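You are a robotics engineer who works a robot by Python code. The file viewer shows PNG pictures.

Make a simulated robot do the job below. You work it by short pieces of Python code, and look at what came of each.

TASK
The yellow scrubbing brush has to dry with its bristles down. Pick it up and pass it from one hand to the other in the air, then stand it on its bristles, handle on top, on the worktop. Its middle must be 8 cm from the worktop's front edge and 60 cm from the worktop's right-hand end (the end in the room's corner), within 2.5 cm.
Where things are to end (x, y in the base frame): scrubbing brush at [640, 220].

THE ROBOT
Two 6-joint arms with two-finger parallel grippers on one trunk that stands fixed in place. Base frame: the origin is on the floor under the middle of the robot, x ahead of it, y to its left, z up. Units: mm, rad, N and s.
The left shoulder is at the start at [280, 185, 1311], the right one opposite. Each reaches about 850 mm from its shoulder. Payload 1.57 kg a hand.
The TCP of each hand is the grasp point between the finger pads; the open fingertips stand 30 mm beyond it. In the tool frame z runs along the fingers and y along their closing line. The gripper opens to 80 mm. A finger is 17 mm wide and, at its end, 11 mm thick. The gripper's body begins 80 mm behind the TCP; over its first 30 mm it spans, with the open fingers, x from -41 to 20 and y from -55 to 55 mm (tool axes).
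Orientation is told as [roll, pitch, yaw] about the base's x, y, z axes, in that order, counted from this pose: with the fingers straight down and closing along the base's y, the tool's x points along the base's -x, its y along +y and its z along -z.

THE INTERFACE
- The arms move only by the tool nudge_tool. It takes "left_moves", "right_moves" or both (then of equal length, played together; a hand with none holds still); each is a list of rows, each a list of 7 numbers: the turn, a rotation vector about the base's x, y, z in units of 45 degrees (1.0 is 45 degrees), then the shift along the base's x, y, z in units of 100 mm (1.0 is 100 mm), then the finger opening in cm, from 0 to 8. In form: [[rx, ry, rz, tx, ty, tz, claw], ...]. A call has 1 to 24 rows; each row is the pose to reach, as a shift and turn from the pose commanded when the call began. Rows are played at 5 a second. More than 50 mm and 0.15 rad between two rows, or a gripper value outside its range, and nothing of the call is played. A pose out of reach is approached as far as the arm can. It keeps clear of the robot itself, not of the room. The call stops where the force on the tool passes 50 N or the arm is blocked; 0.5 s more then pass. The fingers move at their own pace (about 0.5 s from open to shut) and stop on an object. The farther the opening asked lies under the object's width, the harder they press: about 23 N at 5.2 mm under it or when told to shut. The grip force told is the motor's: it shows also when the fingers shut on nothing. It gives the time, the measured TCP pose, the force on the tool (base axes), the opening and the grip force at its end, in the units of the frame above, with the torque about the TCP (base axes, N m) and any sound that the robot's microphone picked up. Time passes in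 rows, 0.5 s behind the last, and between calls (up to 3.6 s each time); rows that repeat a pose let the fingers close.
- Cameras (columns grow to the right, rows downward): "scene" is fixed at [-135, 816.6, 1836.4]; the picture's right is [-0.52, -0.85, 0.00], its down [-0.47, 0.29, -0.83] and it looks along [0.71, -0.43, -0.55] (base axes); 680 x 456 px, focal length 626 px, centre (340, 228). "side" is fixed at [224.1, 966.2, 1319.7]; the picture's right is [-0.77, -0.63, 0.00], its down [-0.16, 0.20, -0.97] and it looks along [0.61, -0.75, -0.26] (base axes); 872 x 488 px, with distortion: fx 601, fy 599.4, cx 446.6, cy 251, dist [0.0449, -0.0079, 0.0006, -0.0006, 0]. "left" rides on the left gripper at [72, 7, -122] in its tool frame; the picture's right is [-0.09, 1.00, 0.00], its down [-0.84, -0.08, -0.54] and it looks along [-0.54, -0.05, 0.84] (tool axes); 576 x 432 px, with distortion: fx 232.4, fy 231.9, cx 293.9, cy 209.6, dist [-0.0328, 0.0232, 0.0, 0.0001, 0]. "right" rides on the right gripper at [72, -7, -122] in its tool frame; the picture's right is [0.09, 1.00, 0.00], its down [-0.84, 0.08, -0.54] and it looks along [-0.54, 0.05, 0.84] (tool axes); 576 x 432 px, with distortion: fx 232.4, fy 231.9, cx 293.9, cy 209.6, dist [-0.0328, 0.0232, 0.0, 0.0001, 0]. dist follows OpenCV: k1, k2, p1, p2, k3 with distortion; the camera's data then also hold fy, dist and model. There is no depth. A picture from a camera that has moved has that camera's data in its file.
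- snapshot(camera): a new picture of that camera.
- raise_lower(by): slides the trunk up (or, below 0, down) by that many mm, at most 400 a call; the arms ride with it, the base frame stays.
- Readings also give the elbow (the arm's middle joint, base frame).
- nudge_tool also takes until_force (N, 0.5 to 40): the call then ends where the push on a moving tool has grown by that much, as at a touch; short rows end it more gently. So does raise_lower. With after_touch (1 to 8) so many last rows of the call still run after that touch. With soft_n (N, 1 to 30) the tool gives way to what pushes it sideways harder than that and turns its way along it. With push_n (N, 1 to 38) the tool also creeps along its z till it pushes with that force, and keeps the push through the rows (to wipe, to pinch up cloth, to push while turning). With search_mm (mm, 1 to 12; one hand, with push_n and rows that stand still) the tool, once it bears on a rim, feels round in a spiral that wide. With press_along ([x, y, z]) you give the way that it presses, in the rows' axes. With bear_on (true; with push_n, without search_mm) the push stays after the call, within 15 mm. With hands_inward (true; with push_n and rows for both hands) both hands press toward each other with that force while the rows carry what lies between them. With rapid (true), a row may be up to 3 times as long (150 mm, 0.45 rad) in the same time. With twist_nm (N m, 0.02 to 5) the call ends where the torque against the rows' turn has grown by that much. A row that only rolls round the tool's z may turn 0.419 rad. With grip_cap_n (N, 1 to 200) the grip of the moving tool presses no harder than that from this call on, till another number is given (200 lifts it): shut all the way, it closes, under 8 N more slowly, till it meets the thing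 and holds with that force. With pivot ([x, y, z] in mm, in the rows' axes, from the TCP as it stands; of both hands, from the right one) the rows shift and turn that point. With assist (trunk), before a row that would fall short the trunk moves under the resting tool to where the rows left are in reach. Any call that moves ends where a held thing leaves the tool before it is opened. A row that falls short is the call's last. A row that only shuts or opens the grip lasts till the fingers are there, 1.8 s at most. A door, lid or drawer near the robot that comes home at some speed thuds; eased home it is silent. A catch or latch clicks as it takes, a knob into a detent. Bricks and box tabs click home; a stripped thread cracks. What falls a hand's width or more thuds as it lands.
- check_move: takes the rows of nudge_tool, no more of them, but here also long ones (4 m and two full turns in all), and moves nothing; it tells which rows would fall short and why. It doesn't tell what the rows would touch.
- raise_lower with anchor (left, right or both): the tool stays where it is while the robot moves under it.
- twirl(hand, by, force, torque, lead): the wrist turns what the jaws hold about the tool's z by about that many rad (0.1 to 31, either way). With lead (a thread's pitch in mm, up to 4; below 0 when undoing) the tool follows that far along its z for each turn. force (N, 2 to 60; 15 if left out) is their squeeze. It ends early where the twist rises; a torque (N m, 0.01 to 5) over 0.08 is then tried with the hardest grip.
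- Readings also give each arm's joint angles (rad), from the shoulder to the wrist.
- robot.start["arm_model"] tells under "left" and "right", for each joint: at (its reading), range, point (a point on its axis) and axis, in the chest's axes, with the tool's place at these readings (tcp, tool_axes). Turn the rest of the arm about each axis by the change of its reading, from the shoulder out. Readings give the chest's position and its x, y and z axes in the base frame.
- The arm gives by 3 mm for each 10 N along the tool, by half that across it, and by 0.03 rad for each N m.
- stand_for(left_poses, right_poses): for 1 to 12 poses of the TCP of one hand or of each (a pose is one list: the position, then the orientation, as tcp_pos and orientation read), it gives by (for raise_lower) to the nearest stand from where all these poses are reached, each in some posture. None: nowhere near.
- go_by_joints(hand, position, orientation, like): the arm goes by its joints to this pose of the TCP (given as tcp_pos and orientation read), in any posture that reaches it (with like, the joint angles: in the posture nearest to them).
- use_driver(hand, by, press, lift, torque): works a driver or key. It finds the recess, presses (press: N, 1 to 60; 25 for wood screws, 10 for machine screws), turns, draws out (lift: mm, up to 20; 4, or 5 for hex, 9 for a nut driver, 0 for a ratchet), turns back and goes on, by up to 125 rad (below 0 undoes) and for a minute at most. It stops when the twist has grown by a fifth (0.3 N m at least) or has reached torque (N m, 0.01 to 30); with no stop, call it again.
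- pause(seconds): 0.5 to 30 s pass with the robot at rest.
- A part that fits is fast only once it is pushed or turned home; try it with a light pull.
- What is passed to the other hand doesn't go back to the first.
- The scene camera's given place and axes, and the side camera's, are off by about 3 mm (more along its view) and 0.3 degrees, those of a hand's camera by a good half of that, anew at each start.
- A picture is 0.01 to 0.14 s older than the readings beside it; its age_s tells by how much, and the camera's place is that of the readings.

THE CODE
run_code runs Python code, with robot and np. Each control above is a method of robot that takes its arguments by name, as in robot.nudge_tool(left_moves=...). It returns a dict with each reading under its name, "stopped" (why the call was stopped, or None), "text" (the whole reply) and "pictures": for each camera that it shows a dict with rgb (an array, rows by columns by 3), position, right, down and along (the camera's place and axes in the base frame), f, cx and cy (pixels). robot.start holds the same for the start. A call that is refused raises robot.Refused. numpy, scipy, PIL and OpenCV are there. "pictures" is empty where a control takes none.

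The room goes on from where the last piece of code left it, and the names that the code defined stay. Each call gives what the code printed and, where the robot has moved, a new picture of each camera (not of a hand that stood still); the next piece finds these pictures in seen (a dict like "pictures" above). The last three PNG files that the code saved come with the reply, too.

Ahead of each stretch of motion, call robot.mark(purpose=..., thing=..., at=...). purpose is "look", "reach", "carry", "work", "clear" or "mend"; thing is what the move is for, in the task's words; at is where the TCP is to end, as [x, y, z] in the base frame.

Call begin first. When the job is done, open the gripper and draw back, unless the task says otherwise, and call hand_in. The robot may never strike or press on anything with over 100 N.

Request:
begin()

```text
The code runs in /workdir/runs/start0.
clock: 0.0
left_tcp_pos: [438.5, 428.4, 1254.0]
left_orientation: [0.002, 0.0, 0.0]
left_wrist_force: [-0.6, -0.2, -0.4]
left_moment: [0.01, 0.01, 0.0]
left_opening: 80.0
left_grasp_force: 0.1
left_joint angles: [0.993, 0.026, 0.0, 2.236, 0.0, 0.88, -0.993]
left_elbow: [305.6, 221.9, 1638.6]
right_tcp_pos: [511.2, -21.5, 1290.6]
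right_orientation: [-0.001, 0.0, 0.001]
right_wrist_force: [0.5, 0.2, -0.8]
right_moment: [0.02, 0.0, 0.03]
right_opening: 80.0
right_grasp_force: 0.1
right_joint angles: [-0.614, -0.054, 0.0, 2.183, 0.0, 1.012, 0.614]
right_elbow: [293.0, -175.1, 1642.5]
trunk travel left (down, up): [-906.0, 84.0]
chest position: [280.8, 0.8, 1311.9]
chest axes: [[1.0, -0.0002, -0.0001], [0.0002, 1.0, 0.0], [0.0001, 0.0, 1.0]]
at 0 s; pictures: scene, right, left, side
```

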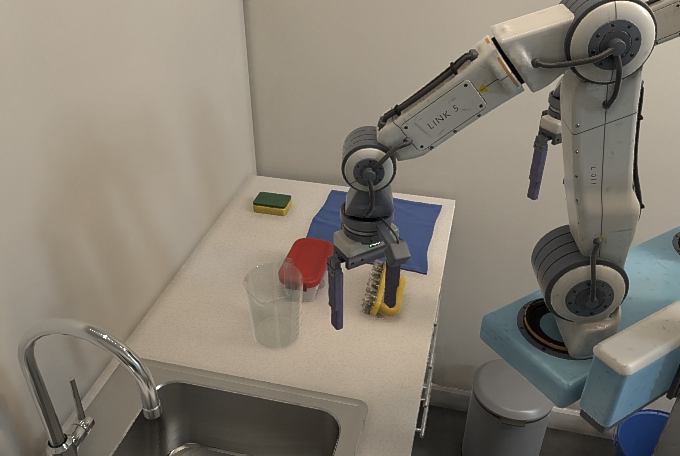

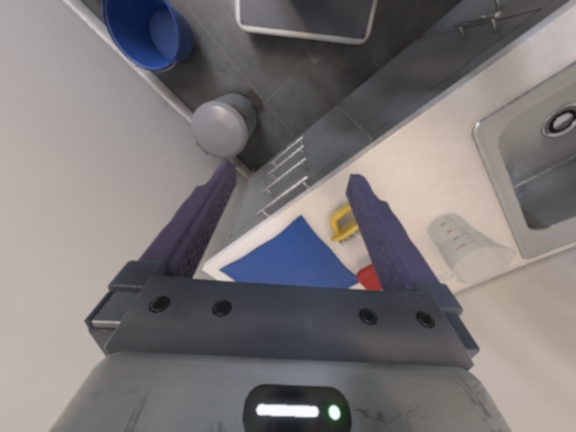

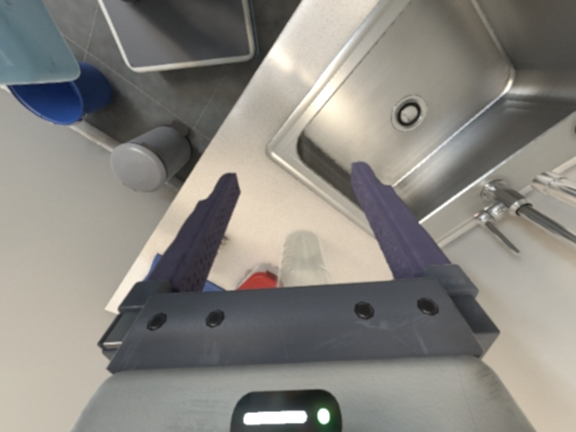

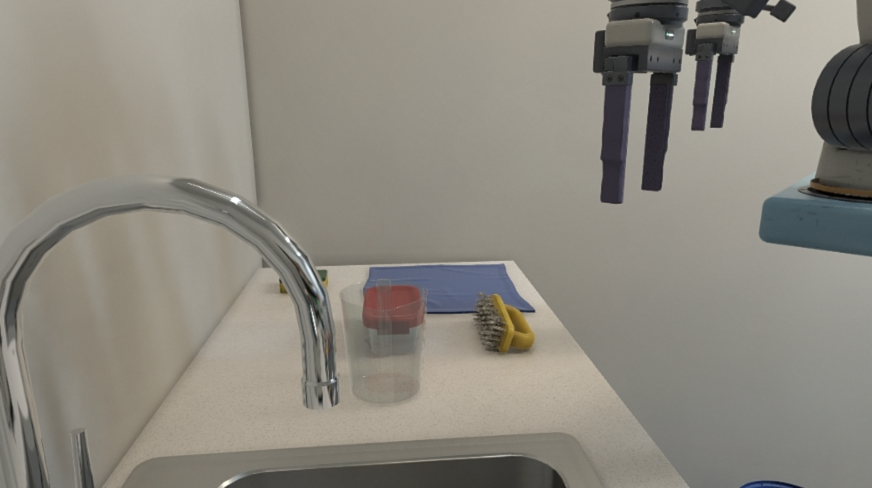

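```python
from PIL import Image
import cv2, json
S=robot.start
print(S.keys())
for k,v in S['pictures'].items():
    print(k,{a:b for a,b in v.items() if a!='rgb'})
print(json.dumps(S['arm_model'],default=lambda o:o.tolist()))
def crop(p,box,sc,name):
    im=Image.fromarray(np.array(p['rgb']).astype(np.uint8)).crop(box)
    im=im.resize((im.width*sc,im.height*sc),Image.BICUBIC); im.save(name)
P=S['pictures']
crop(P['scene'],(340,240,440,340),9,'a.png')
crop(P['side'],(450,270,570,370),9,'b.png')
crop(P['right'],(300,180,400,280),9,'c.png')
```

```text
dict_keys(['stopped', 'text', 'clock', 'left_tcp_pos', 'left_orientation', 'left_wrist_force', 'left_moment', 'left_opening', 'left_grasp_force', 'left_joint angles', 'left_elbow', 'right_tcp_pos', 'right_orientation', 'right_wrist_force', 'right_moment', 'right_opening', 'right_grasp_force', 'right_joint angles', 'right_elbow', 'trunk travel left (down, up)', 'chest position', 'chest axes', 'pictures', 'arm_model'])
scene {'position': array([-135. ,  816.6, 1836.4]), 'right': array([-0.52  , -0.8542,  0.    ]), 'down': array([-0.4723,  0.2875, -0.8332]), 'along': array([ 0.7117, -0.4333, -0.5529]), 'f': 626.4, 'cx': 340.0, 'cy': 228.0, 'age_s': 0.026}
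right {'position': array([ 439.1,  -28.9, 1413.4]), 'right': array([-0.0909,  0.9959,  0.001 ]), 'down': array([0.837 , 0.0759, 0.542 ]), 'along': array([ 0.5397,  0.0501, -0.8404]), 'f': 232.4, 'cx': 293.9, 'cy': 209.6, 'fy': 231.9, 'dist': array([-0.0328,  0.0232,  0.    ,  0.0001,  0.    ]), 'model': 'radial', 'age_s': 0.044}
left {'position': array([ 367.7,  436.1, 1375.8]), 'right': array([9.370e-02, 9.956e-01, 4.000e-04]), 'down': array([ 0.8363, -0.0789,  0.5424]), 'along': array([ 0.5401, -0.0505, -0.8401]), 'f': 232.4, 'cx': 293.9, 'cy': 209.6, 'fy': 231.9, 'dist': array([-0.0328,  0.0232,  0.    ,  0.0001,  0.    ]), 'model': 'radial', 'age_s': 0.044}
side {'position': array([ 224.1,  966.2, 1319.7]), 'right': array([-0.774 , -0.6332,  0.    ]), 'down': array([-0.1618,  0.1978, -0.9668]), 'along': array([ 0.6122, -0.7483, -0.2555]), 'f': 601.0, 'cx': 446.6, 'cy': 251.0, 'fy': 599.4, 'dist': array([ 0.0449, -0.0079,  0.0006, -0.0006,  0.    ]), 'model': 'radial', 'age_s': 0.051}
{"left": {"at": [0.99344, 0.02618, 0.0, 2.23594, -0.00017, 0.8793, -0.99362], "range": [[-1.95477, 1.95477], [-0.31416, 2.70526], [0.0, 0.0], [0.03491, 2.56563], [-2.86234, 2.86234], [-2.00713, 2.00713], [-3.00197, 3.00197]], "point": [[-0.1, 185.0, -99.9], [-0.1, 184.9, 0.1], [1.3, 187.1, 98.7], [24.0, 221.9, 327.7], [75.5, 301.0, 295.6], [158.8, 428.9, 169.2], [158.8, 429.0, 99.2]], "axis": [[-0.0001, 0.0, 1.0], [-0.8379, 0.5458, 0.0], [0.0, 0.0, 0.0], [-0.8379, 0.5458, 0.0], [-0.4205, -0.6456, 0.6375], [-0.8379, 0.5458, 0.0001], [0.0, -0.0002, 1.0]], "slides": [false, false, false, false, false, false, false], "tcp": [158.8, 429.0, -55.8], "tool_axes": [[-1.0, 0.0002, 0.0], [0.0002, 1.0, 0.0002], [0.0, 0.0002, -1.0]]}, "right": {"at": [-0.6147, -0.0548, 0.0, 2.18411, 0.0, 1.01229, 0.61488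], "range": [[-1.95477, 1.95477], [-0.31416, 2.70526], [0.0, 0.0], [0.03491, 2.56563], [-2.86234, 2.86234], [-2.00713, 2.00713], [-3.00197, 3.00197]], "point": [[-0.1, -185.0, -99.9], [-0.1, -185.1, 0.1], [-4.5, -188.2, 98.5], [14.1, -175.0, 330.2], [94.1, -118.5, 310.8], [231.4, -21.6, 205.8], [231.4, -21.6, 135.8]], "axis": [[0.0001, 0.0, -1.0], [-0.5768, 0.8169, 0.0], [0.0, 0.0, 0.0], [-0.5768, 0.8169, 0.0], [0.6928, 0.4891, -0.5299], [-0.5768, 0.8169, -0.0001], [0.0, -0.0001, -1.0]], "slides": [false, false, false, false, false, false, false], "tcp": [231.4, -21.6, -19.2], "tool_axes": [[-1.0, 0.0001, 0.0], [0.0001, 1.0, -0.0001], [0.0, -0.0001, -1.0]]}}
at 0 s; pictures: a.png, b.png, c.png
```

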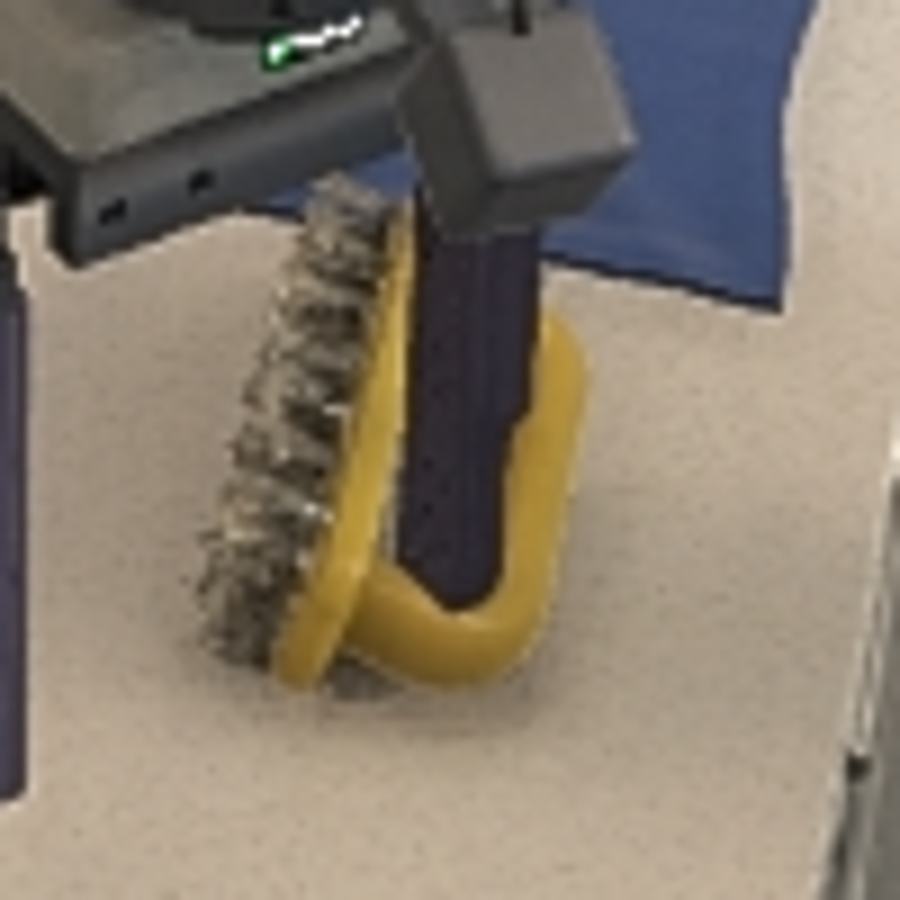

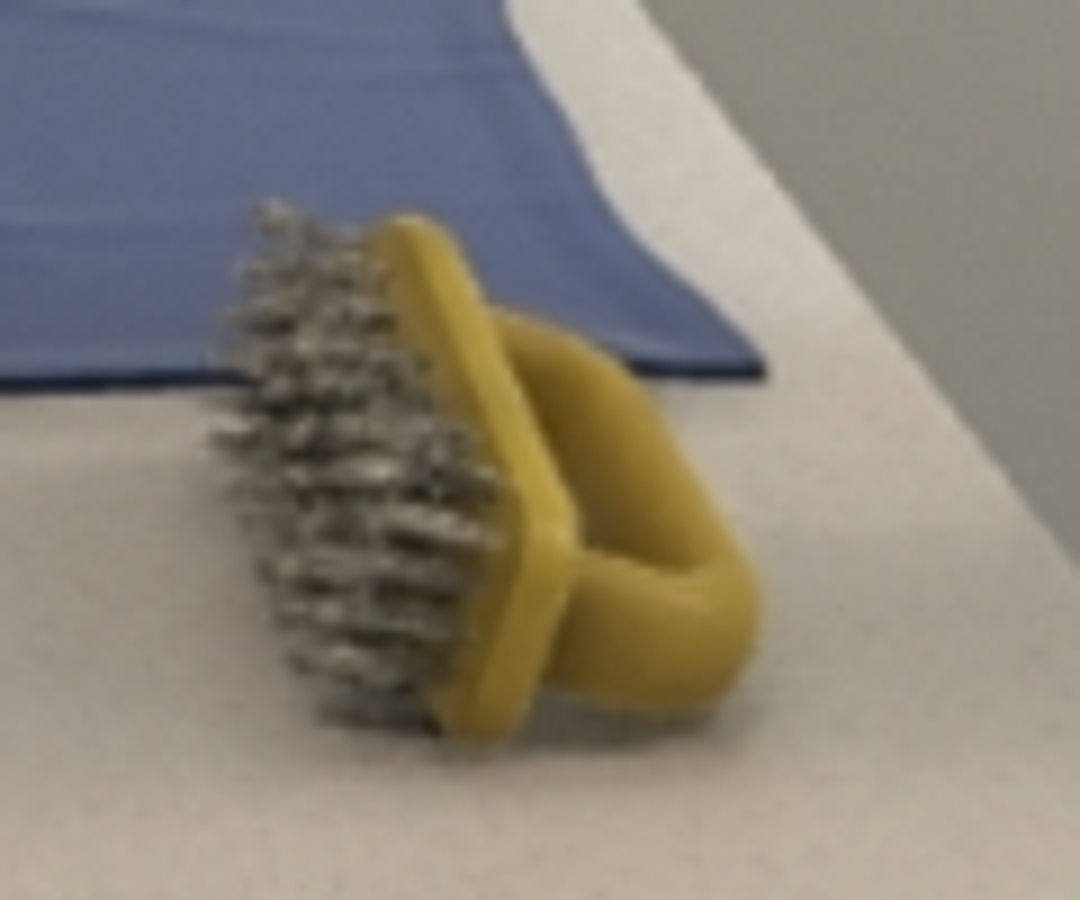

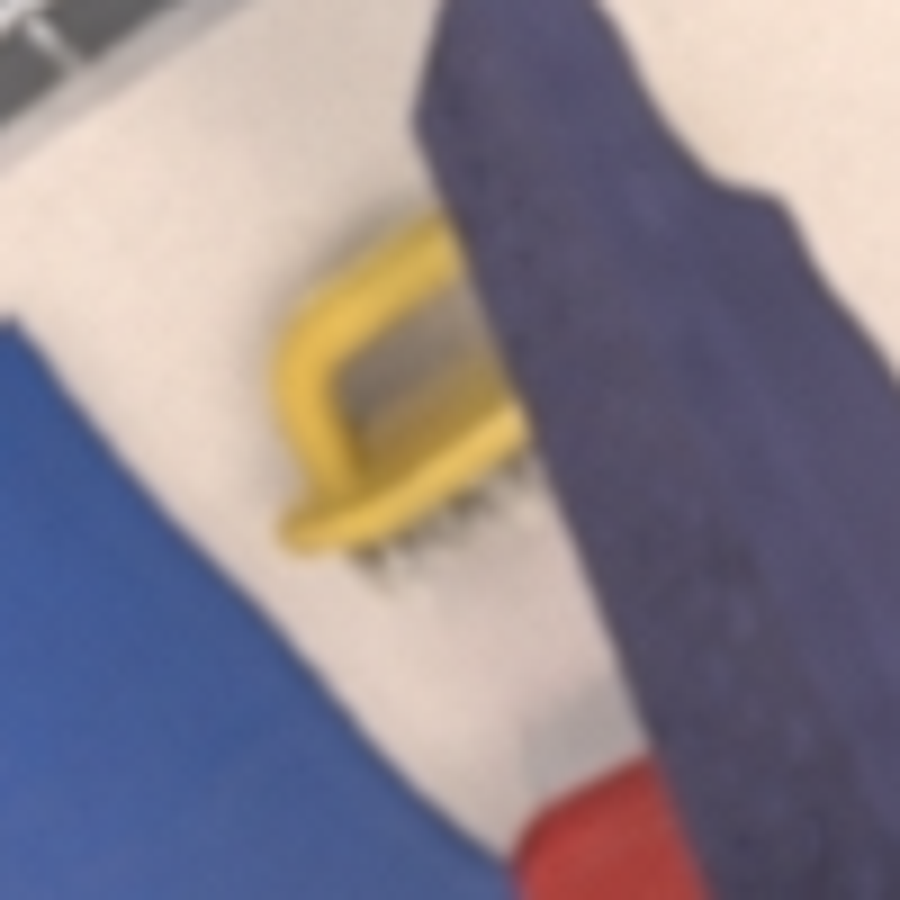

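```python
def KD(p):
    K=np.array([[p['f'],0,p['cx']],[0,p.get('fy',p['f']),p['cy']],[0,0,1.]])
    return K,np.array(p.get('dist',np.zeros(5)),float)
def Rc(p): return np.array([p['right'],p['down'],p['along']],float)
def ray(p,uv):
    K,D=KD(p)
    n=cv2.undistortPoints(np.array([[uv]],float),K,D)[0,0]
    d=Rc(p).T@np.array([n[0],n[1],1.]); return np.array(p['position'],float),d/np.linalg.norm(d)
def proj(p,X):
    X=np.atleast_2d(np.array(X,float)); K,D=KD(p)
    c=(X-np.array(p['position']))@Rc(p).T
    return cv2.projectPoints(c.reshape(-1,1,3),np.zeros(3),np.zeros(3),K,D)[0][:,0]
def tri(obs):
    A=np.zeros((3,3));b=np.zeros(3)
    for p,uv in obs:
        o,d=ray(p,uv);M=np.eye(3)-np.outer(d,d);A+=M;b+=M@o
    X=np.linalg.solve(A,b)
    return X.round(1),[(proj(p,X)[0]-uv).round(1) for p,uv in obs]
def onz(p,uv,z):
    o,d=ray(p,uv);return (o+d*(z-o[2])/d[2]).round(1)
print(tri([(P['scene'],(426.7,274.4)),(P['side'],(535.1,312)),(P['right'],(301.4,215.2))]))
print(tri([(P['scene'],(455.5,200)),(P['side'],(514,261)),(P['right'],(202,268)),(P['left'],(105,309))]))
crop(P['scene'],(200,160,500,456),3,'a.png')
crop(P['side'],(240,240,720,488),3,'b.png')
crop(P['right'],(180,40,576,310),3,'c.png')
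```

```text
(array([776.1,  21.2, 912.8]), [array([-1. , -0.3]), array([1.1, 0.2]), array([-0.3, -0. ])])
(array([1009.1, -265.2,  908.2]), [array([-0.7,  0.8]), array([1.3, 0.8]), array([-0.3,  0.9]), array([-0.4,  0.7])])
at 0 s; pictures: a.png, b.png, c.png
```

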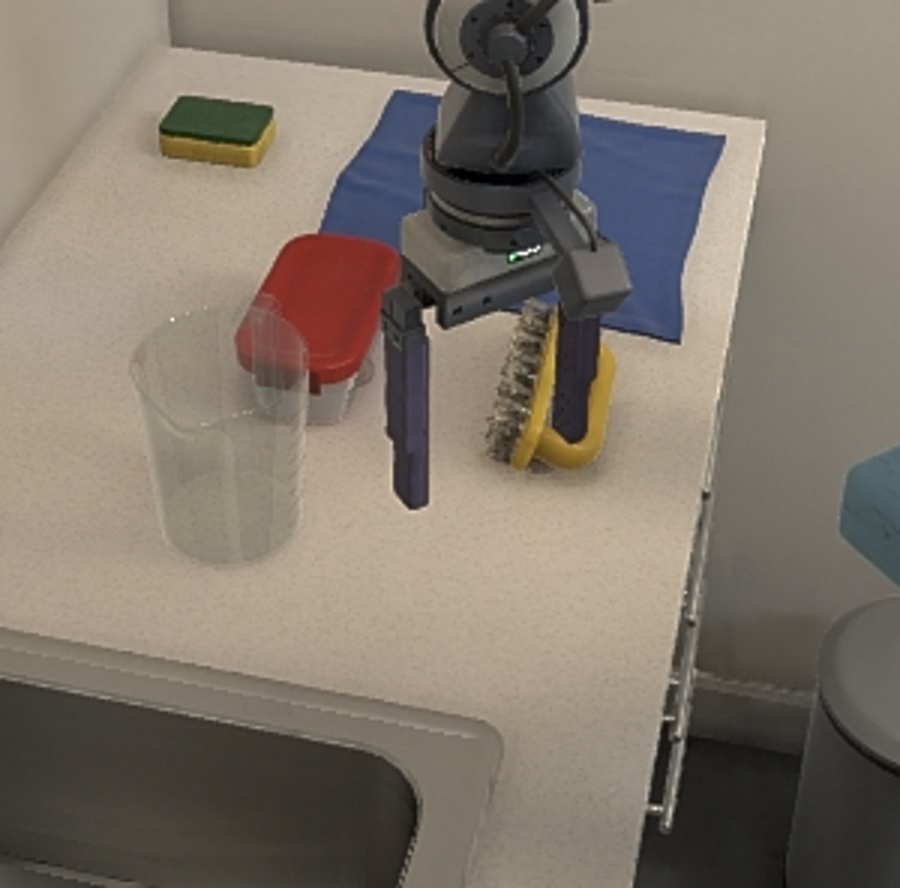

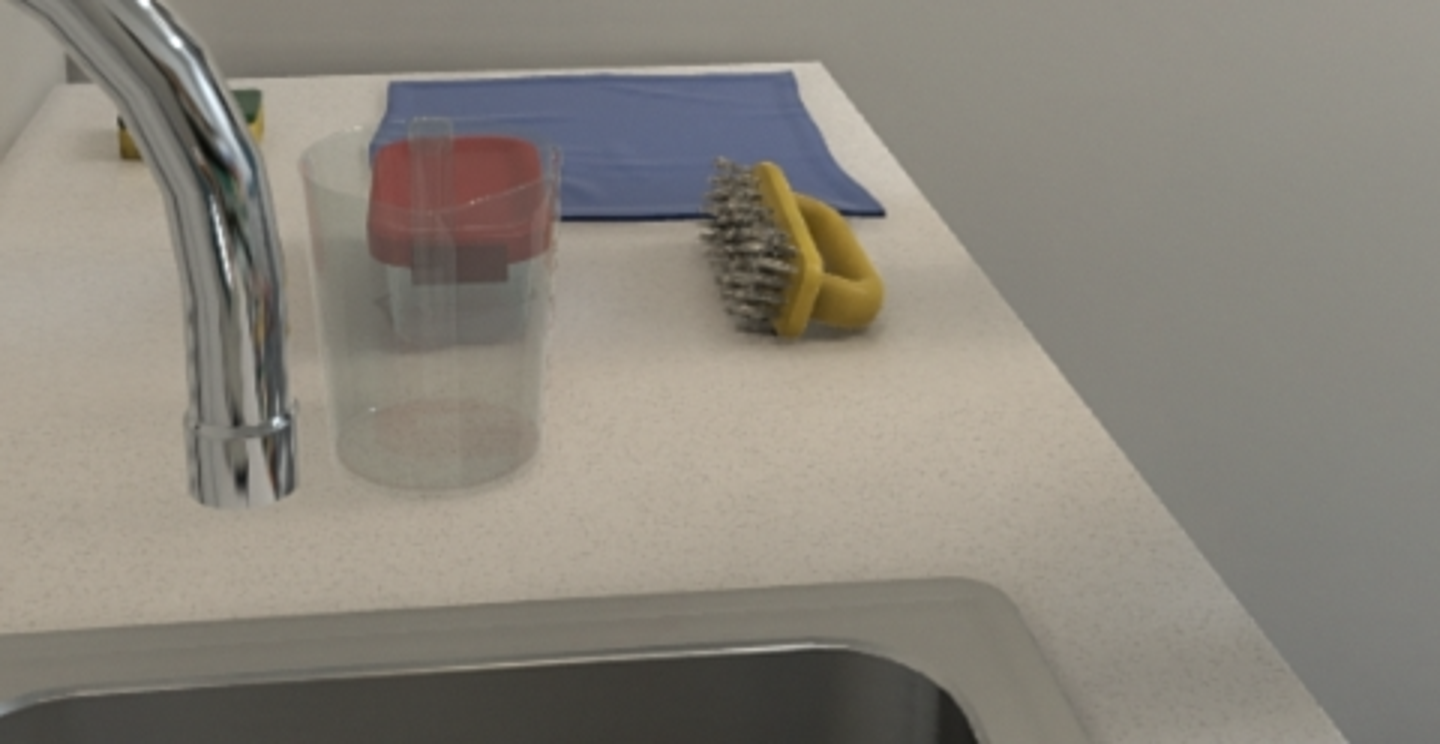

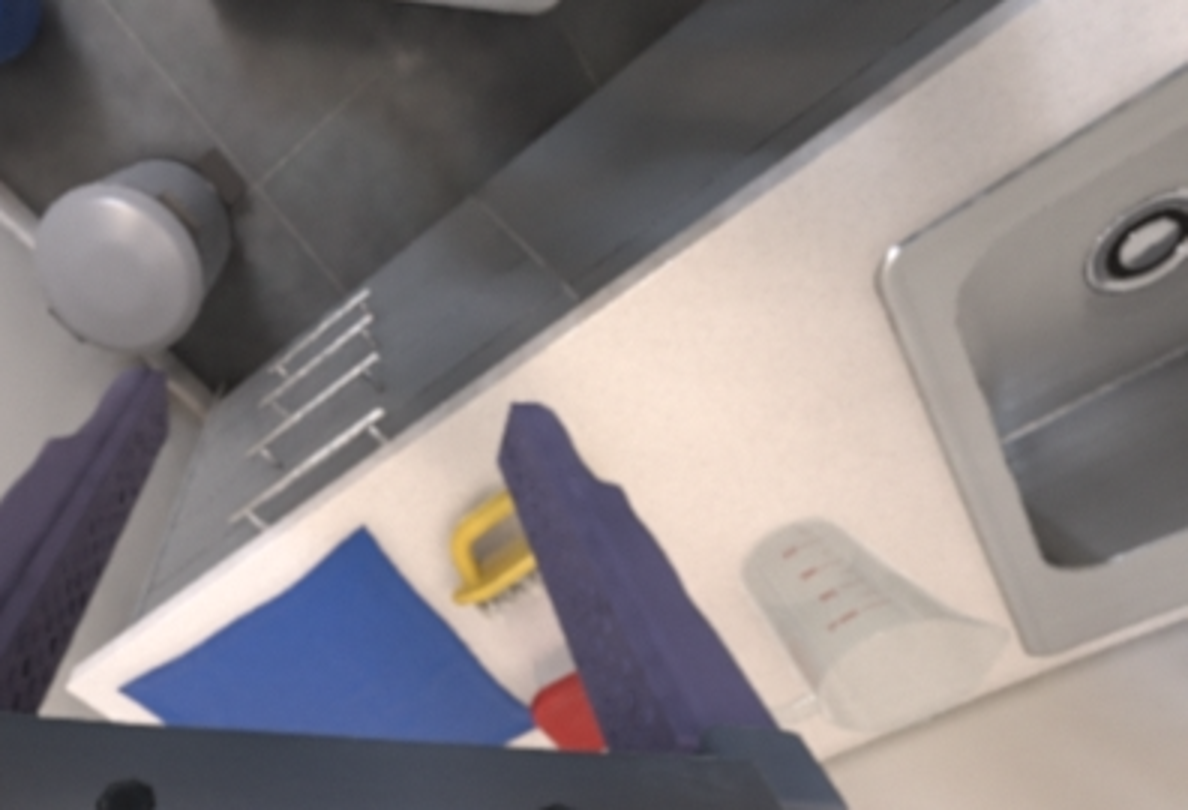

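```python
Z=910
def c(box,sc,uv): return (box[0]+(uv[0]+.5)/sc-.5,box[1]+(uv[1]+.5)/sc-.5)
bs=(200,160);bd=(240,240);br=(180,40)
print('front edge')
for p,uv in [('scene',c(bs,3,(765,121))),('scene',c(bs,3,(700,500))),('scene',c(bs,3,(636,880))),('side',c(bd,3,(821,62))),('side',c(bd,3,(1090,408))),('side',c(bd,3,(1348,740))),('right',c(br,3,(66,688))),('right',c(br,3,(600,310))),('right',c(br,3,(1040,2)))]:
    print(p,onz(P[p],uv,Z))
print('back corner',onz(P['scene'],c(bs,3,(160,46)),Z),onz(P['side'],c(bd,3,(57,85)),Z))
print('jug base',onz(P['scene'],c(bs,3,(230,515)),Z),onz(P['side'],c(bd,3,(437,445)),Z))
print('sink corner',onz(P['scene'],c(bs,3,(500,722)),Z),onz(P['side'],c(bd,3,(990,580)),Z),onz(P['right'],c(br,3,(880,255)),Z))
print('box lid',tri([(P['scene'],c(bs,3,(320,297))),(P['side'],c(bd,3,(460,182)))]))
# ortho maps
xs=np.arange(400,1200,1.);ys=np.arange(-300,600,1.)
def ortho(p,z=Z,xs=xs,ys=ys):
    X,Y=np.meshgrid(xs[::-1],ys[::-1],indexing='ij')
    uv=proj(p,np.c_[X.ravel(),Y.ravel(),np.full(X.size,z)]).reshape(*X.shape,2).astype(np.float32)
    return cv2.remap(np.array(p['rgb']).astype(np.uint8),uv[...,0],uv[...,1],cv2.INTER_CUBIC)
for n,f in (('scene','a.png'),('right','b.png')):
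    o=ortho(P[n]).copy(); cv2.circle(o,(int(599-220),int(1199-640)),25,(255,0,0),1); Image.fromarray(o).save(f)
```

```text
front edge
scene [1010.5 -265.9  910. ]
scene [624.3 118.8 910. ]
scene [389.6 351.6 910. ]
side [1017.3 -268.8  910. ]
side [564.2 182.5 910. ]
side [381.  365.4 910. ]
right [1007.6 -264.5  910. ]
right [572.5 172.1 910. ]
right [374.1 373.9 910. ]
back corner [1447.2  165.6  910. ] [1453.6  175.5  910. ]
jug base [786.4 415.3 910. ] [787.3 416.  910. ]
sink corner [528.2 354.5 910. ] [527.9 354.1 910. ] [515.9 357.3 910. ]
box lid (array([904.5, 276.2, 977. ]), [array([-0.4, -0.5]), array([0.7, 0.5])])
at 0 s; pictures: a.png, b.png
```

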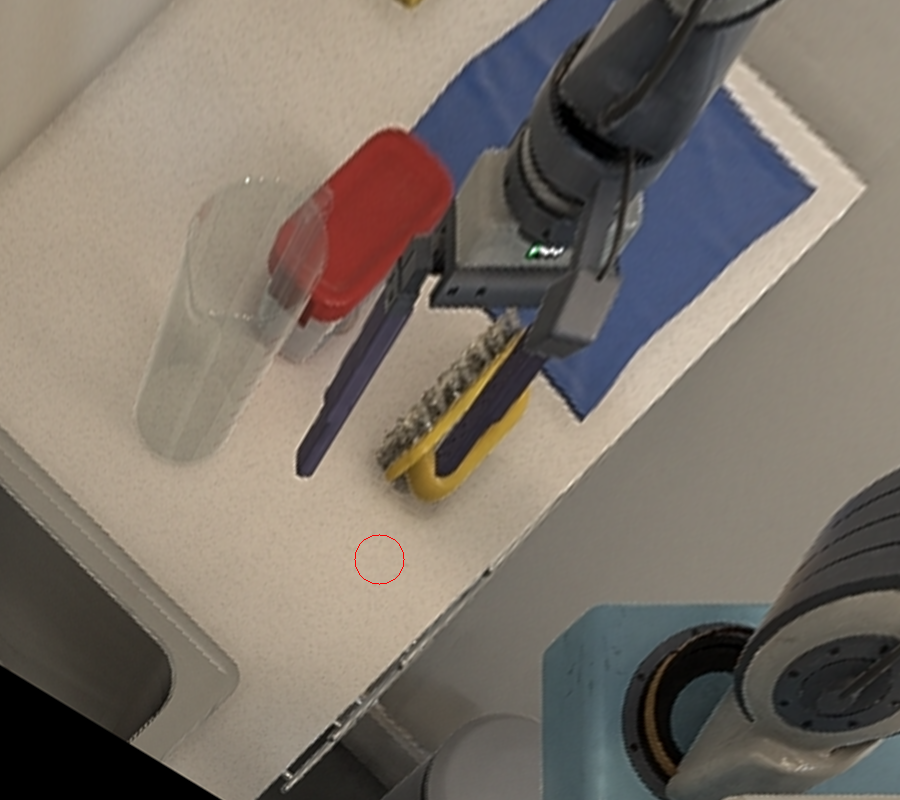

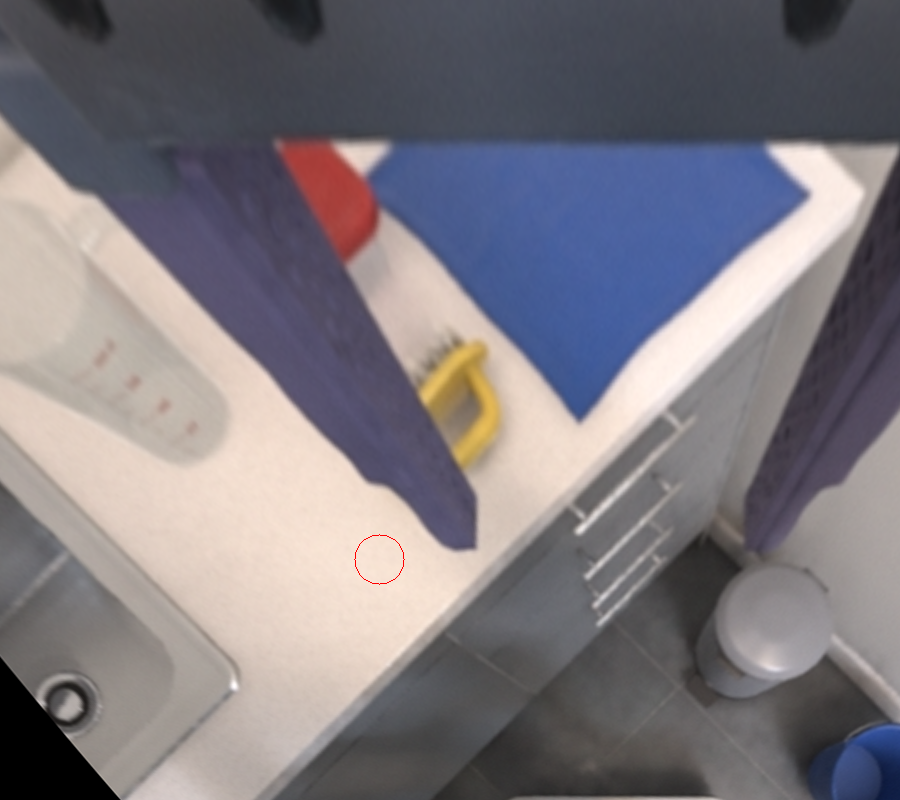

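```python
from scipy.spatial.transform import Rotation as Rot
from scipy.optimize import least_squares, minimize
def avg(cam,n=6):
    ps=[robot.snapshot(camera=cam)['pictures'][cam] for i in range(n)]
    p=dict(ps[0]);p['rgb']=np.mean([q['rgb'] for q in ps],0);return p
# frame of brush: columns a (long), w (width), n (toward handle); origin: middle of plate's top face
def frame(yaw,tilt):
    a=np.array([np.cos(yaw),np.sin(yaw),0]); h=np.array([np.sin(yaw),-np.cos(yaw),0])
    n=h*np.cos(tilt)-np.array([0,0,1])*np.sin(tilt); w=np.cross(n,a)
    return np.c_[a,w,n]
def wire(m):
    L,W,T,B,H,r,lb,lp=[m[k] for k in 'L W T B H r lb lp'.split()]
    t=np.linspace(0,2*np.pi,80);e=2/m.get('e',5)
    sx=np.sign(np.cos(t))*abs(np.cos(t))**e;sy=np.sign(np.sin(t))*abs(np.sin(t))**e
    out=[np.c_[sx*L/2,sy*W/2,0*t],np.c_[sx*L/2,sy*W/2,0*t-T],np.c_[sx*(L/2-5),sy*(W/2-3),0*t-T-B]]
    path=np.array([[-lp,0,0],[-lb-6,0,H-9],[-lb+4,0,H],[lb-4,0,H],[lb+6,0,H-9],[lp,0,0]]);out.append(path)
    for x in (-lb+4,0,lb-4): out.append(np.c_[0*t+x,m.get('rw',r)*np.cos(t),H+r*np.sin(t)])
    return out
def over(p,box,sc,curves,name,col=(255,0,0)):
    im=np.array(Image.fromarray(np.array(p['rgb']).astype(np.uint8)).crop(box).resize(((box[2]-box[0])*sc,(box[3]-box[1])*sc),Image.BICUBIC))
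    for cv_ in curves:
        uv=(proj(p,cv_)-np.array(box[:2])+.5)*sc-.5
        cv2.polylines(im,[np.round(uv).astype(np.int32)],False,col,1,cv2.LINE_AA)
    Image.fromarray(im).save(name)
A=(340,240);Bx=(450,270);C=(300,180)
print('near bend',tri([(P['scene'],c(A,9,(490,640))),(P['side'],c(Bx,9,(695,635)))]))
print('far bend',tri([(P['scene'],c(A,9,(540,365))),(P['side'],c(Bx,9,(585,420))),(P['right'],c(C,9,(308,350)))]))
print('near top corner plate',tri([(P['scene'],c(A,9,(335,570))),(P['side'],c(Bx,9,(550,530)))]))
print('far top corner plate',tri([(P['scene'],c(A,9,(415,215))),(P['side'],c(Bx,9,(415,222))),(P['right'],c(C,9,(335,540)))]))
print('near bottom corner',tri([(P['scene'],c(A,9,(295,680))),(P['side'],c(Bx,9,(490,738)))]))
m=dict(L=140,W=58,T=9,B=24,H=36,r=10,rw=12,lb=40,lp=50)
O=np.array([765,152,937.]);F=frame(np.radians(-46),np.radians(22))
cur=[x@F.T+O for x in wire(m)]
over(P['scene'],(340,240,440,340),9,cur,'a.png');over(P['side'],(450,270,570,370),9,cur,'b.png');over(P['right'],(300,180,400,280),9,cur,'c.png')
```

```text
near bend (array([702.7, 169.2, 922.3]), [array([-0.8, -1.2]), array([1.4, 1.2])])
far bend (array([770.1, 103.8, 930.3]), [array([-0. ,  0.7]), array([0.9, 0.2]), array([-0. ,  1.1])])
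near top corner plate (array([710.1, 209.9, 955.2]), [array([-0.3, -0.4]), array([0.5, 0.5])])
far top corner plate (array([807.4, 115.2, 964.3]), [array([ 1.2, -1.1]), array([-0.6,  1.5]), array([0.7, 0.1])])
near bottom corner (array([719.8, 213.2, 914.1]), [array([-0.2, -0.3]), array([0.3, 0.3])])
at 0 s; pictures: a.png, b.png, c.png
```

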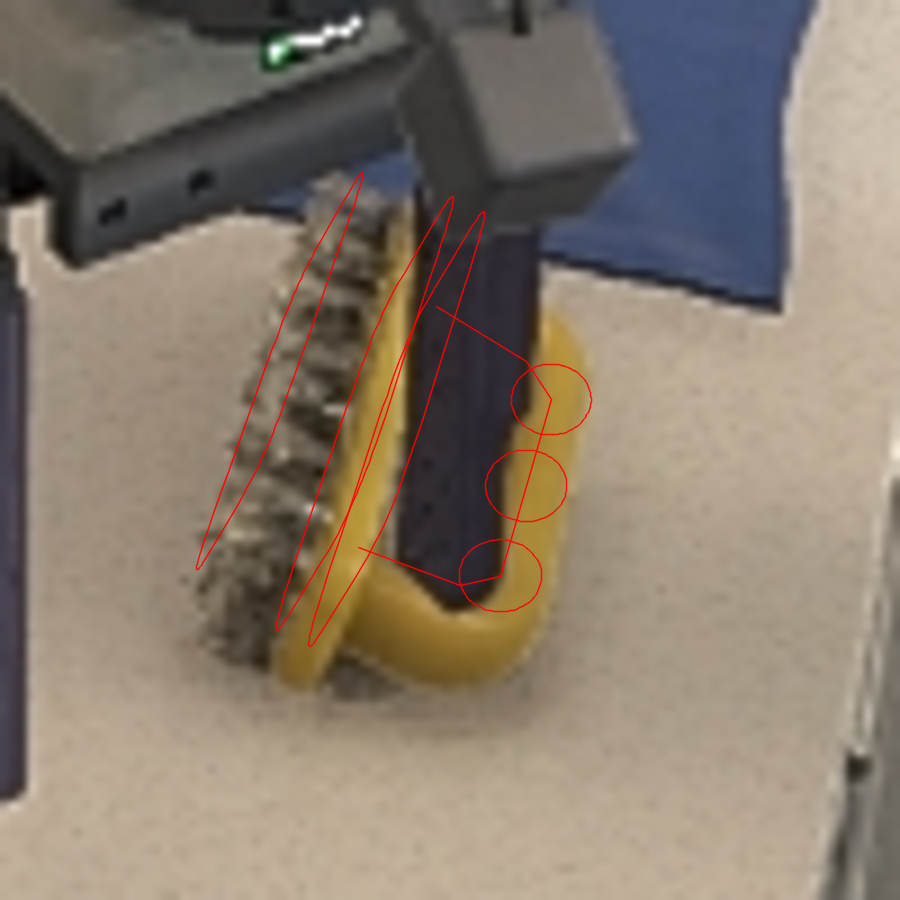

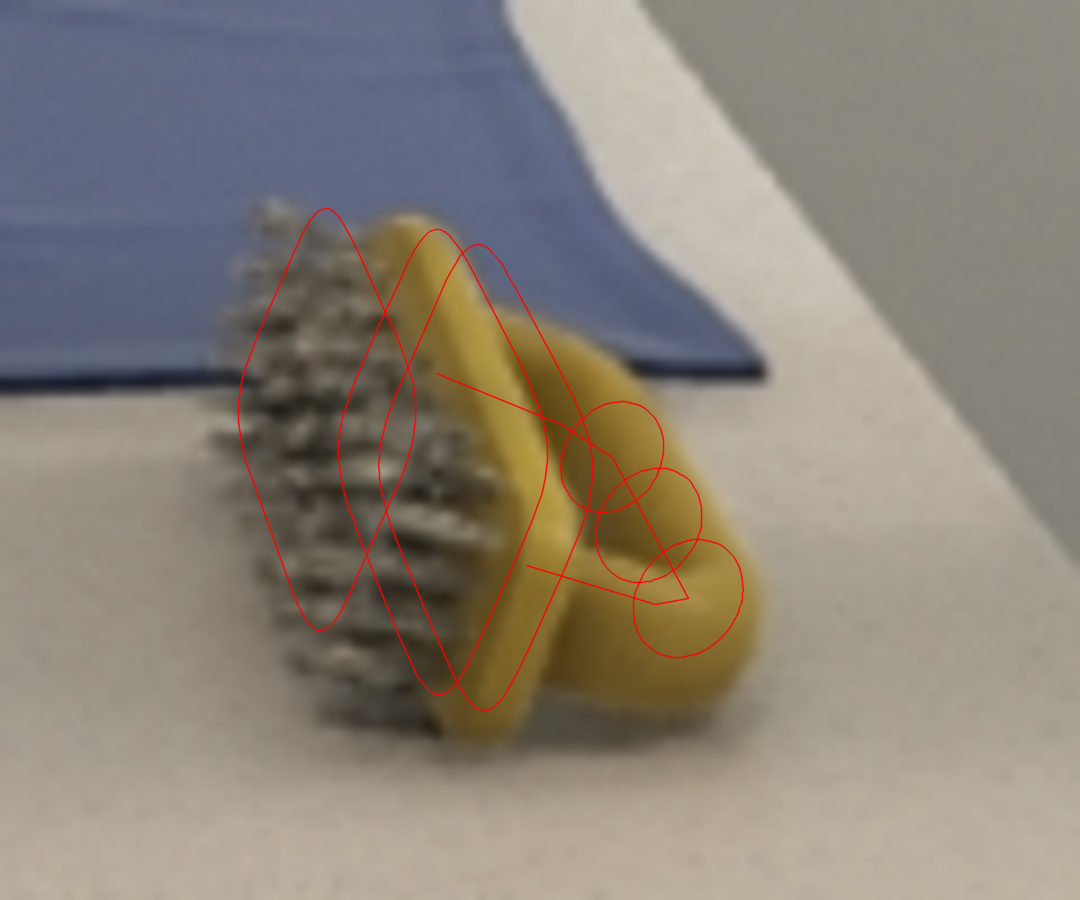

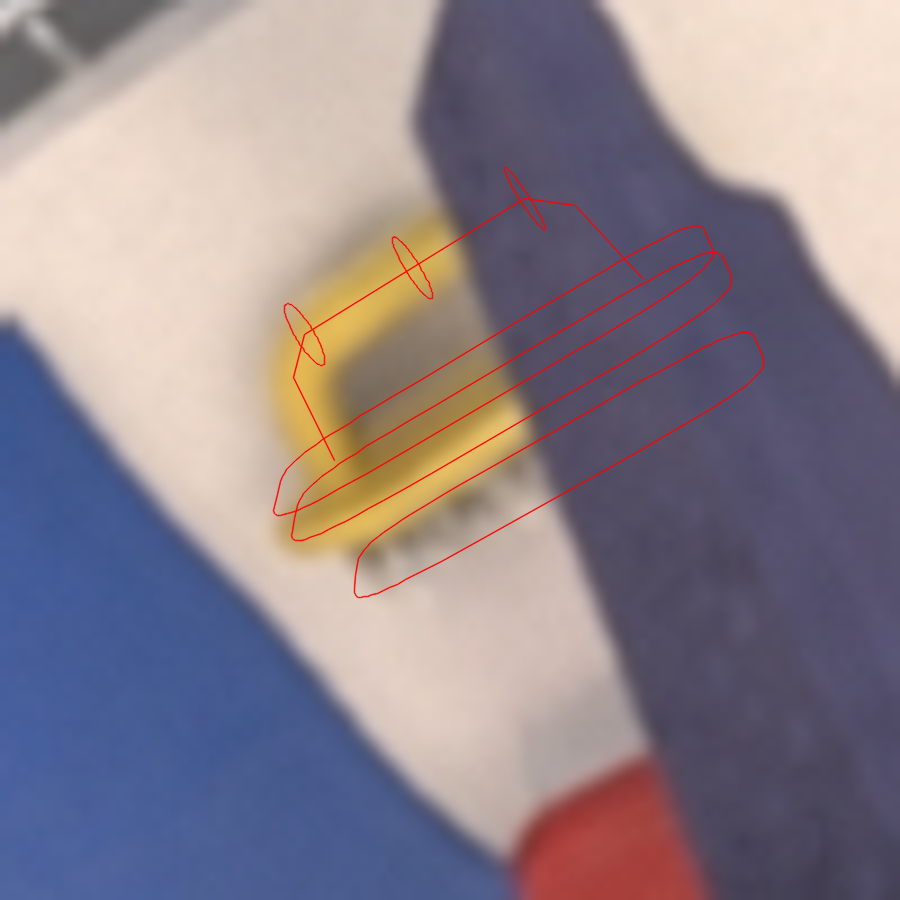

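```python
AM=S['arm_model']
R0=np.diag([-1.,1,-1])
def ori2R(o): return Rot.from_euler('xyz',o).as_matrix()@R0
def R2ori(R): return Rot.from_matrix(R@R0.T).as_euler('xyz')
def fk(h,q,chest):
    M=AM[h];R=np.eye(3);t=np.zeros(3);pts=[]
    for i in range(7):
        p=np.array(M['point'][i]);ax=np.array(M['axis'][i]);pts.append(R@p+t+chest)
        Ri=Rot.from_rotvec(ax*(q[i]-M['at'][i])).as_matrix()
        t=t+R@(p-Ri@p);R=R@Ri
    return R@np.array(M['tcp'])+t+chest,R@np.array(M['tool_axes']).T,np.array(pts)
def ik(h,p,R,chest,q0=None):
    M=AM[h];idx=[0,1,3,4,5,6];rg=np.array(M['range'])[idx]
    q0=np.array(M['at'] if q0 is None else q0,float)
    def f(x):
        q=np.zeros(7);q[idx]=x;a,b,_=fk(h,q,chest)
        return np.r_[(a-p)/200,Rot.from_matrix(b@R.T).as_rotvec()]
    s=least_squares(f,np.clip(q0[idx],rg[:,0]+1e-4,rg[:,1]-1e-4),bounds=(rg[:,0],rg[:,1]))
    q=np.zeros(7);q[idx]=s.x;return q,np.linalg.norm(s.fun)*200
def toolR(z,y):
    z=np.array(z,float);y=np.array(y,float);return np.c_[np.cross(y,z),y,z]
O=np.array([763,157,936.]);F=frame(np.radians(-46),np.radians(20))
print(F.round(2))
a_,w_,n_=F.T
RLg=toolR(-w_,-n_);print(R2ori(RLg))
pLg=O-n_*17+w_*22-a_*20
def plan(dz,Oh,yawh,tilth,yawp):
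    ch=np.array(S['chest position'])+[0,0,dz]
    Fh=frame(np.radians(yawh),np.radians(tilth));a,w,n=Fh.T
    Fp=frame(np.radians(yawp),np.radians(-90))
    for nm,h,p,R in [('pre','left',pLg+w_*100,RLg),('grasp','left',pLg,RLg),('hoL','left',Oh-n*17+w*22-a*20,toolR(-w,-n)),('hoLb','left',Oh-n*17+w*130-a*20,toolR(-w,-n)),
                     ('hoRpre','right',Oh+n*130+a*12,toolR(-n,w)),('hoR','right',Oh+n*45+a*12,toolR(-n,w)),('place','right',np.array([640,220,990.]),toolR(-Fp[:,2],Fp[:,1])),('up','right',np.array([640,220,1120.]),toolR(-Fp[:,2],Fp[:,1]))]:
        q,e=ik(h,p,R,ch);print(nm,p.round(),R2ori(R).round(2),q.round(2),round(e,1))
plan(0,np.array([660,90,1100.]),0,-45,0)
print();plan(-150,np.array([660,90,1100.]),0,-45,-45)
```

```text
[[ 0.69 -0.25 -0.68]
 [-0.72 -0.24 -0.65]
 [ 0.    0.94 -0.34]]
[ 0.34906585  0.         -0.80285146]
pre [ 731.  153. 1056.] [ 0.35  0.   -0.8 ] [-0.21  0.78  0.    1.96 -0.96  0.35  0.31] 0.0
grasp [755. 177. 962.] [ 0.35  0.   -0.8 ] [-0.15  1.06  0.    1.78  1.85 -0.29 -2.55] 0.0
hoL [ 640.  118. 1104.] [-0.79  0.    0.  ] [ 0.25  0.74  0.    2.09  1.07  0.9  -1.19] 0.0
hoLb [ 640.  194. 1180.] [-0.79  0.    0.  ] [ 0.44  0.58  0.    1.99  0.79  1.12 -1.  ] 0.0
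hoRpre [ 672.   -2. 1192.] [0.79 0.   0.  ] [-0.06  0.55  0.    2.01  1.1   0.91 -0.8 ] 0.0
hoR [ 672.   58. 1132.] [0.79 0.   0.  ] [-0.21  0.71  0.    1.98  1.32  0.79 -0.93] 0.0
place [640. 220. 990.] [0. 0. 0.] [-0.84  1.18  0.    1.22  0.    0.75  0.84] 0.0
up [ 640.  220. 1120.] [0. 0. 0.] [-0.84  0.92  0.    1.27  0.    0.96  0.84] 0.0

pre [ 731.  153. 1056.] [ 0.35  0.   -0.8 ] [-0.21  0.43  0.    1.91 -0.48  0.66 -0.22] 0.0
grasp [755. 177. 962.] [ 0.35  0.   -0.8 ] [-0.15  0.67  0.    1.88 -0.66  0.46 -0.08] 0.0
hoL [ 640.  118. 1104.] [-0.79  0.    0.  ] [ 0.25  0.36  0.    2.05  0.85  1.15 -0.78] 0.0
hoLb [ 640.  194. 1180.] [-0.79  0.    0.  ] [ 0.44  0.3   0.    1.84  0.7   1.44 -0.69] 0.0
hoRpre [ 672.   -2. 1192.] [0.79 0.   0.  ] [-0.06  0.27  0.    1.83  0.88  1.16 -0.36] 0.0
hoR [ 672.   58. 1132.] [0.79 0.   0.  ] [-0.21  0.38  0.    1.9   1.    0.96 -0.44] 0.0
place [640. 220. 990.] [ 0.    0.   -0.79] [-0.84  0.88  0.    1.26  0.    1.    1.63] 0.0
up [ 640.  220. 1120.] [ 0.    0.   -0.79] [-0.84  0.75  0.    1.06  0.    1.33  1.63] 0.0
at 0 s; pictures: none, as the robot has not moved
```

```python
cmd={h:[np.array(S[h+'_tcp_pos'],float),ori2R(S[h+'_orientation']),80.] for h in('left','right')}
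def ease(t): return t*t*(3-2*t)
def line(a,b,n,e=ease):
    rv=Rot.from_matrix(b[1]@a[1].T).as_rotvec();out=[]
    for i in range(1,n+1):
        s=e(i/n);out.append([a[0]+(b[0]-a[0])*s,Rot.from_rotvec(rv*s).as_matrix()@a[1],a[2]+(b[2]-a[2])*s])
    return out
def rows(h,poses):
    p0,Q0,_=cmd[h]
    return [[*map(float,Rot.from_matrix(R@Q0.T).as_rotvec()/(np.pi/4)),*map(float,(p-p0)/100),float(g)/10] for p,R,g in poses]
def play(left=None,right=None,check=False,**kw):
    args={}
    if left: args['left_moves']=rows('left',left)
    if right: args['right_moves']=rows('right',right)
    if check: print(robot.check_move(**args)['text']);return
    global last
    last=r=robot.nudge_tool(**args,**kw);print(r['stopped'],'\n',r['text'])
    for h,ps in(('left',left),('right',right)):
        if ps: cmd[h]=[np.array(r[h+'_tcp_pos'],float),ori2R(r[h+'_orientation']),ps[-1][2]] if r['stopped'] else list(ps[-1])
    return r
pre=[O-n_*17+w_*92+a_*20,RLg,48.]
print(pre[0])
L1=line(cmd['left'],pre,17)
q=None
for p,R,g in L1+line(pre,[pre[0]-w_*70,RLg,48],3):
    q,e=ik('left',p,R,np.array(S['chest position']),q);print(q.round(2),round(e,1))
play(left=L1+line(pre,[pre[0]-w_*70,RLg,48],3),check=True)
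```

```text
[ 765.749818    131.85219655 1028.26606355]
[ 0.98  0.02  0.    2.26 -0.    0.86 -0.98] 0.0
[ 0.93  0.03  0.    2.28 -0.01  0.82 -0.96] 0.0
[ 0.86  0.03  0.    2.31 -0.01  0.76 -0.92] 0.0
[ 0.76  0.05  0.    2.35 -0.03  0.69 -0.85] 0.0
[ 0.65  0.09  0.    2.38 -0.06  0.61 -0.77] 0.0
[ 0.52  0.14  0.    2.39 -0.11  0.52 -0.66] 0.0
[ 0.39  0.21  0.    2.39 -0.19  0.44 -0.52] 0.0
[ 0.26  0.3   0.    2.36 -0.3   0.37 -0.35] 0.0
[ 0.15  0.4   0.    2.31 -0.45  0.33 -0.16] 0.0
[ 0.05  0.49  0.    2.24 -0.59  0.31  0.01] 0.0
[-0.04  0.59  0.    2.16 -0.71  0.31  0.14] 0.0
[-0.1   0.67  0.    2.07 -0.79  0.32  0.21] 0.0
[-0.16  0.75  0.    1.98 -0.83  0.34  0.24] 0.0
[-0.19  0.82  0.    1.9  -0.85  0.36  0.25] 0.0
[-0.22  0.87  0.    1.83 -0.85  0.38  0.24] 0.0
[-0.24  0.9   0.    1.79 -0.85  0.39  0.23] 0.0
[-0.24  0.91  0.    1.77 -0.85  0.4   0.22] 0.0
[-0.23  0.96  0.    1.74 -0.89  0.38  0.25] 0.0
[-0.21  1.05  0.    1.68 -0.95  0.36  0.3 ] 0.0
[-0.2   1.1   0.    1.64 -0.98  0.35  0.32] 0.0
every row is in reach
at 0 s; pictures: scene, side
```

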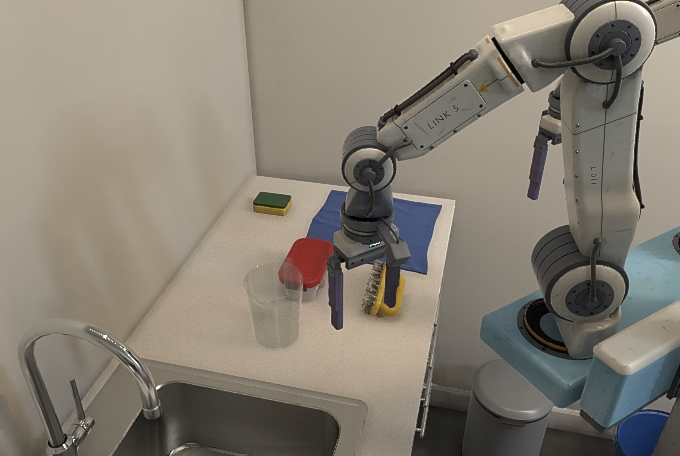

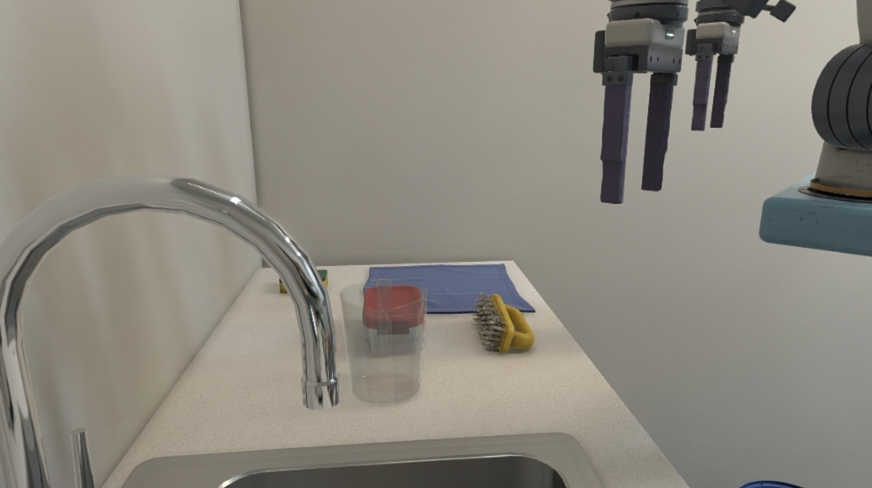

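```python
def bez(a,ctrl,b,n,rot=(0,1),grip=(0,1),e=ease):
    pts=[a[0]]+[np.array(x,float) for x in ctrl]+[b[0]]
    def ev(t):
        q=pts
        while len(q)>1: q=[q[i]*(1-t)+q[i+1]*t for i in range(len(q)-1)]
        return q[0]
    ts=np.linspace(0,1,400);X=np.array([ev(t) for t in ts]);sl=np.r_[0,np.cumsum(np.linalg.norm(np.diff(X,axis=0),axis=1))];sl/=sl[-1]
    rv=Rot.from_matrix(b[1]@a[1].T).as_rotvec();out=[]
    for i in range(1,n+1):
        u=i/n;sr=ease(np.clip((u-rot[0])/(rot[1]-rot[0]),0,1));sg=np.clip((u-grip[0])/(grip[1]-grip[0]),0,1)
        out.append([ev(np.interp(e(u),sl,ts)),Rot.from_rotvec(rv*sr).as_matrix()@a[1],a[2]+(b[2]-a[2])*sg])
    return out
L1=bez(cmd['left'],[pre[0]+w_*80],pre,18,grip=(0.3,0.7))
robot.mark(purpose='reach',thing='scrubbing brush',at=[float(x) for x in pre[0]])
r=play(left=L1)
```

```text
None 
 clock: 4.1
left_tcp_pos: [765.3, 131.2, 1028.0]
left_orientation: [0.347, 0.0, -0.805]
left_wrist_force: [-0.6, -0.3, 0.0]
left_moment: [-0.02, 0.04, 0.01]
left_opening: 47.6
left_grasp_force: 0.1
left_joint angles: [-0.241, 0.906, 0.0, 1.768, -0.831, 0.4, 0.201]
left_elbow: [552.9, 117.0, 1485.4]
right_tcp_pos: [511.3, -21.6, 1290.5]
right_orientation: [-0.001, 0.0, 0.001]
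right_wrist_force: [0.5, -0.7, -0.8]
right_moment: [-0.01, -0.01, 0.03]
right_opening: 80.0
right_grasp_force: 0.1
right_joint angles: [-0.614, -0.054, 0.0, 2.185, 0.0, 1.012, 0.614]
right_elbow: [293.0, -175.1, 1642.5]
left joints allow a turn about the tool's z of: [3.142, -2.793]
trunk travel left (down, up): [-906.0, 84.0]
chest position: [280.8, 0.8, 1311.9]
chest axes: [[1.0, 0.0, -0.0001], [0.0, 1.0, 0.0], [0.0001, 0.0, 1.0]]
at 4 s; pictures: scene, left, side
```

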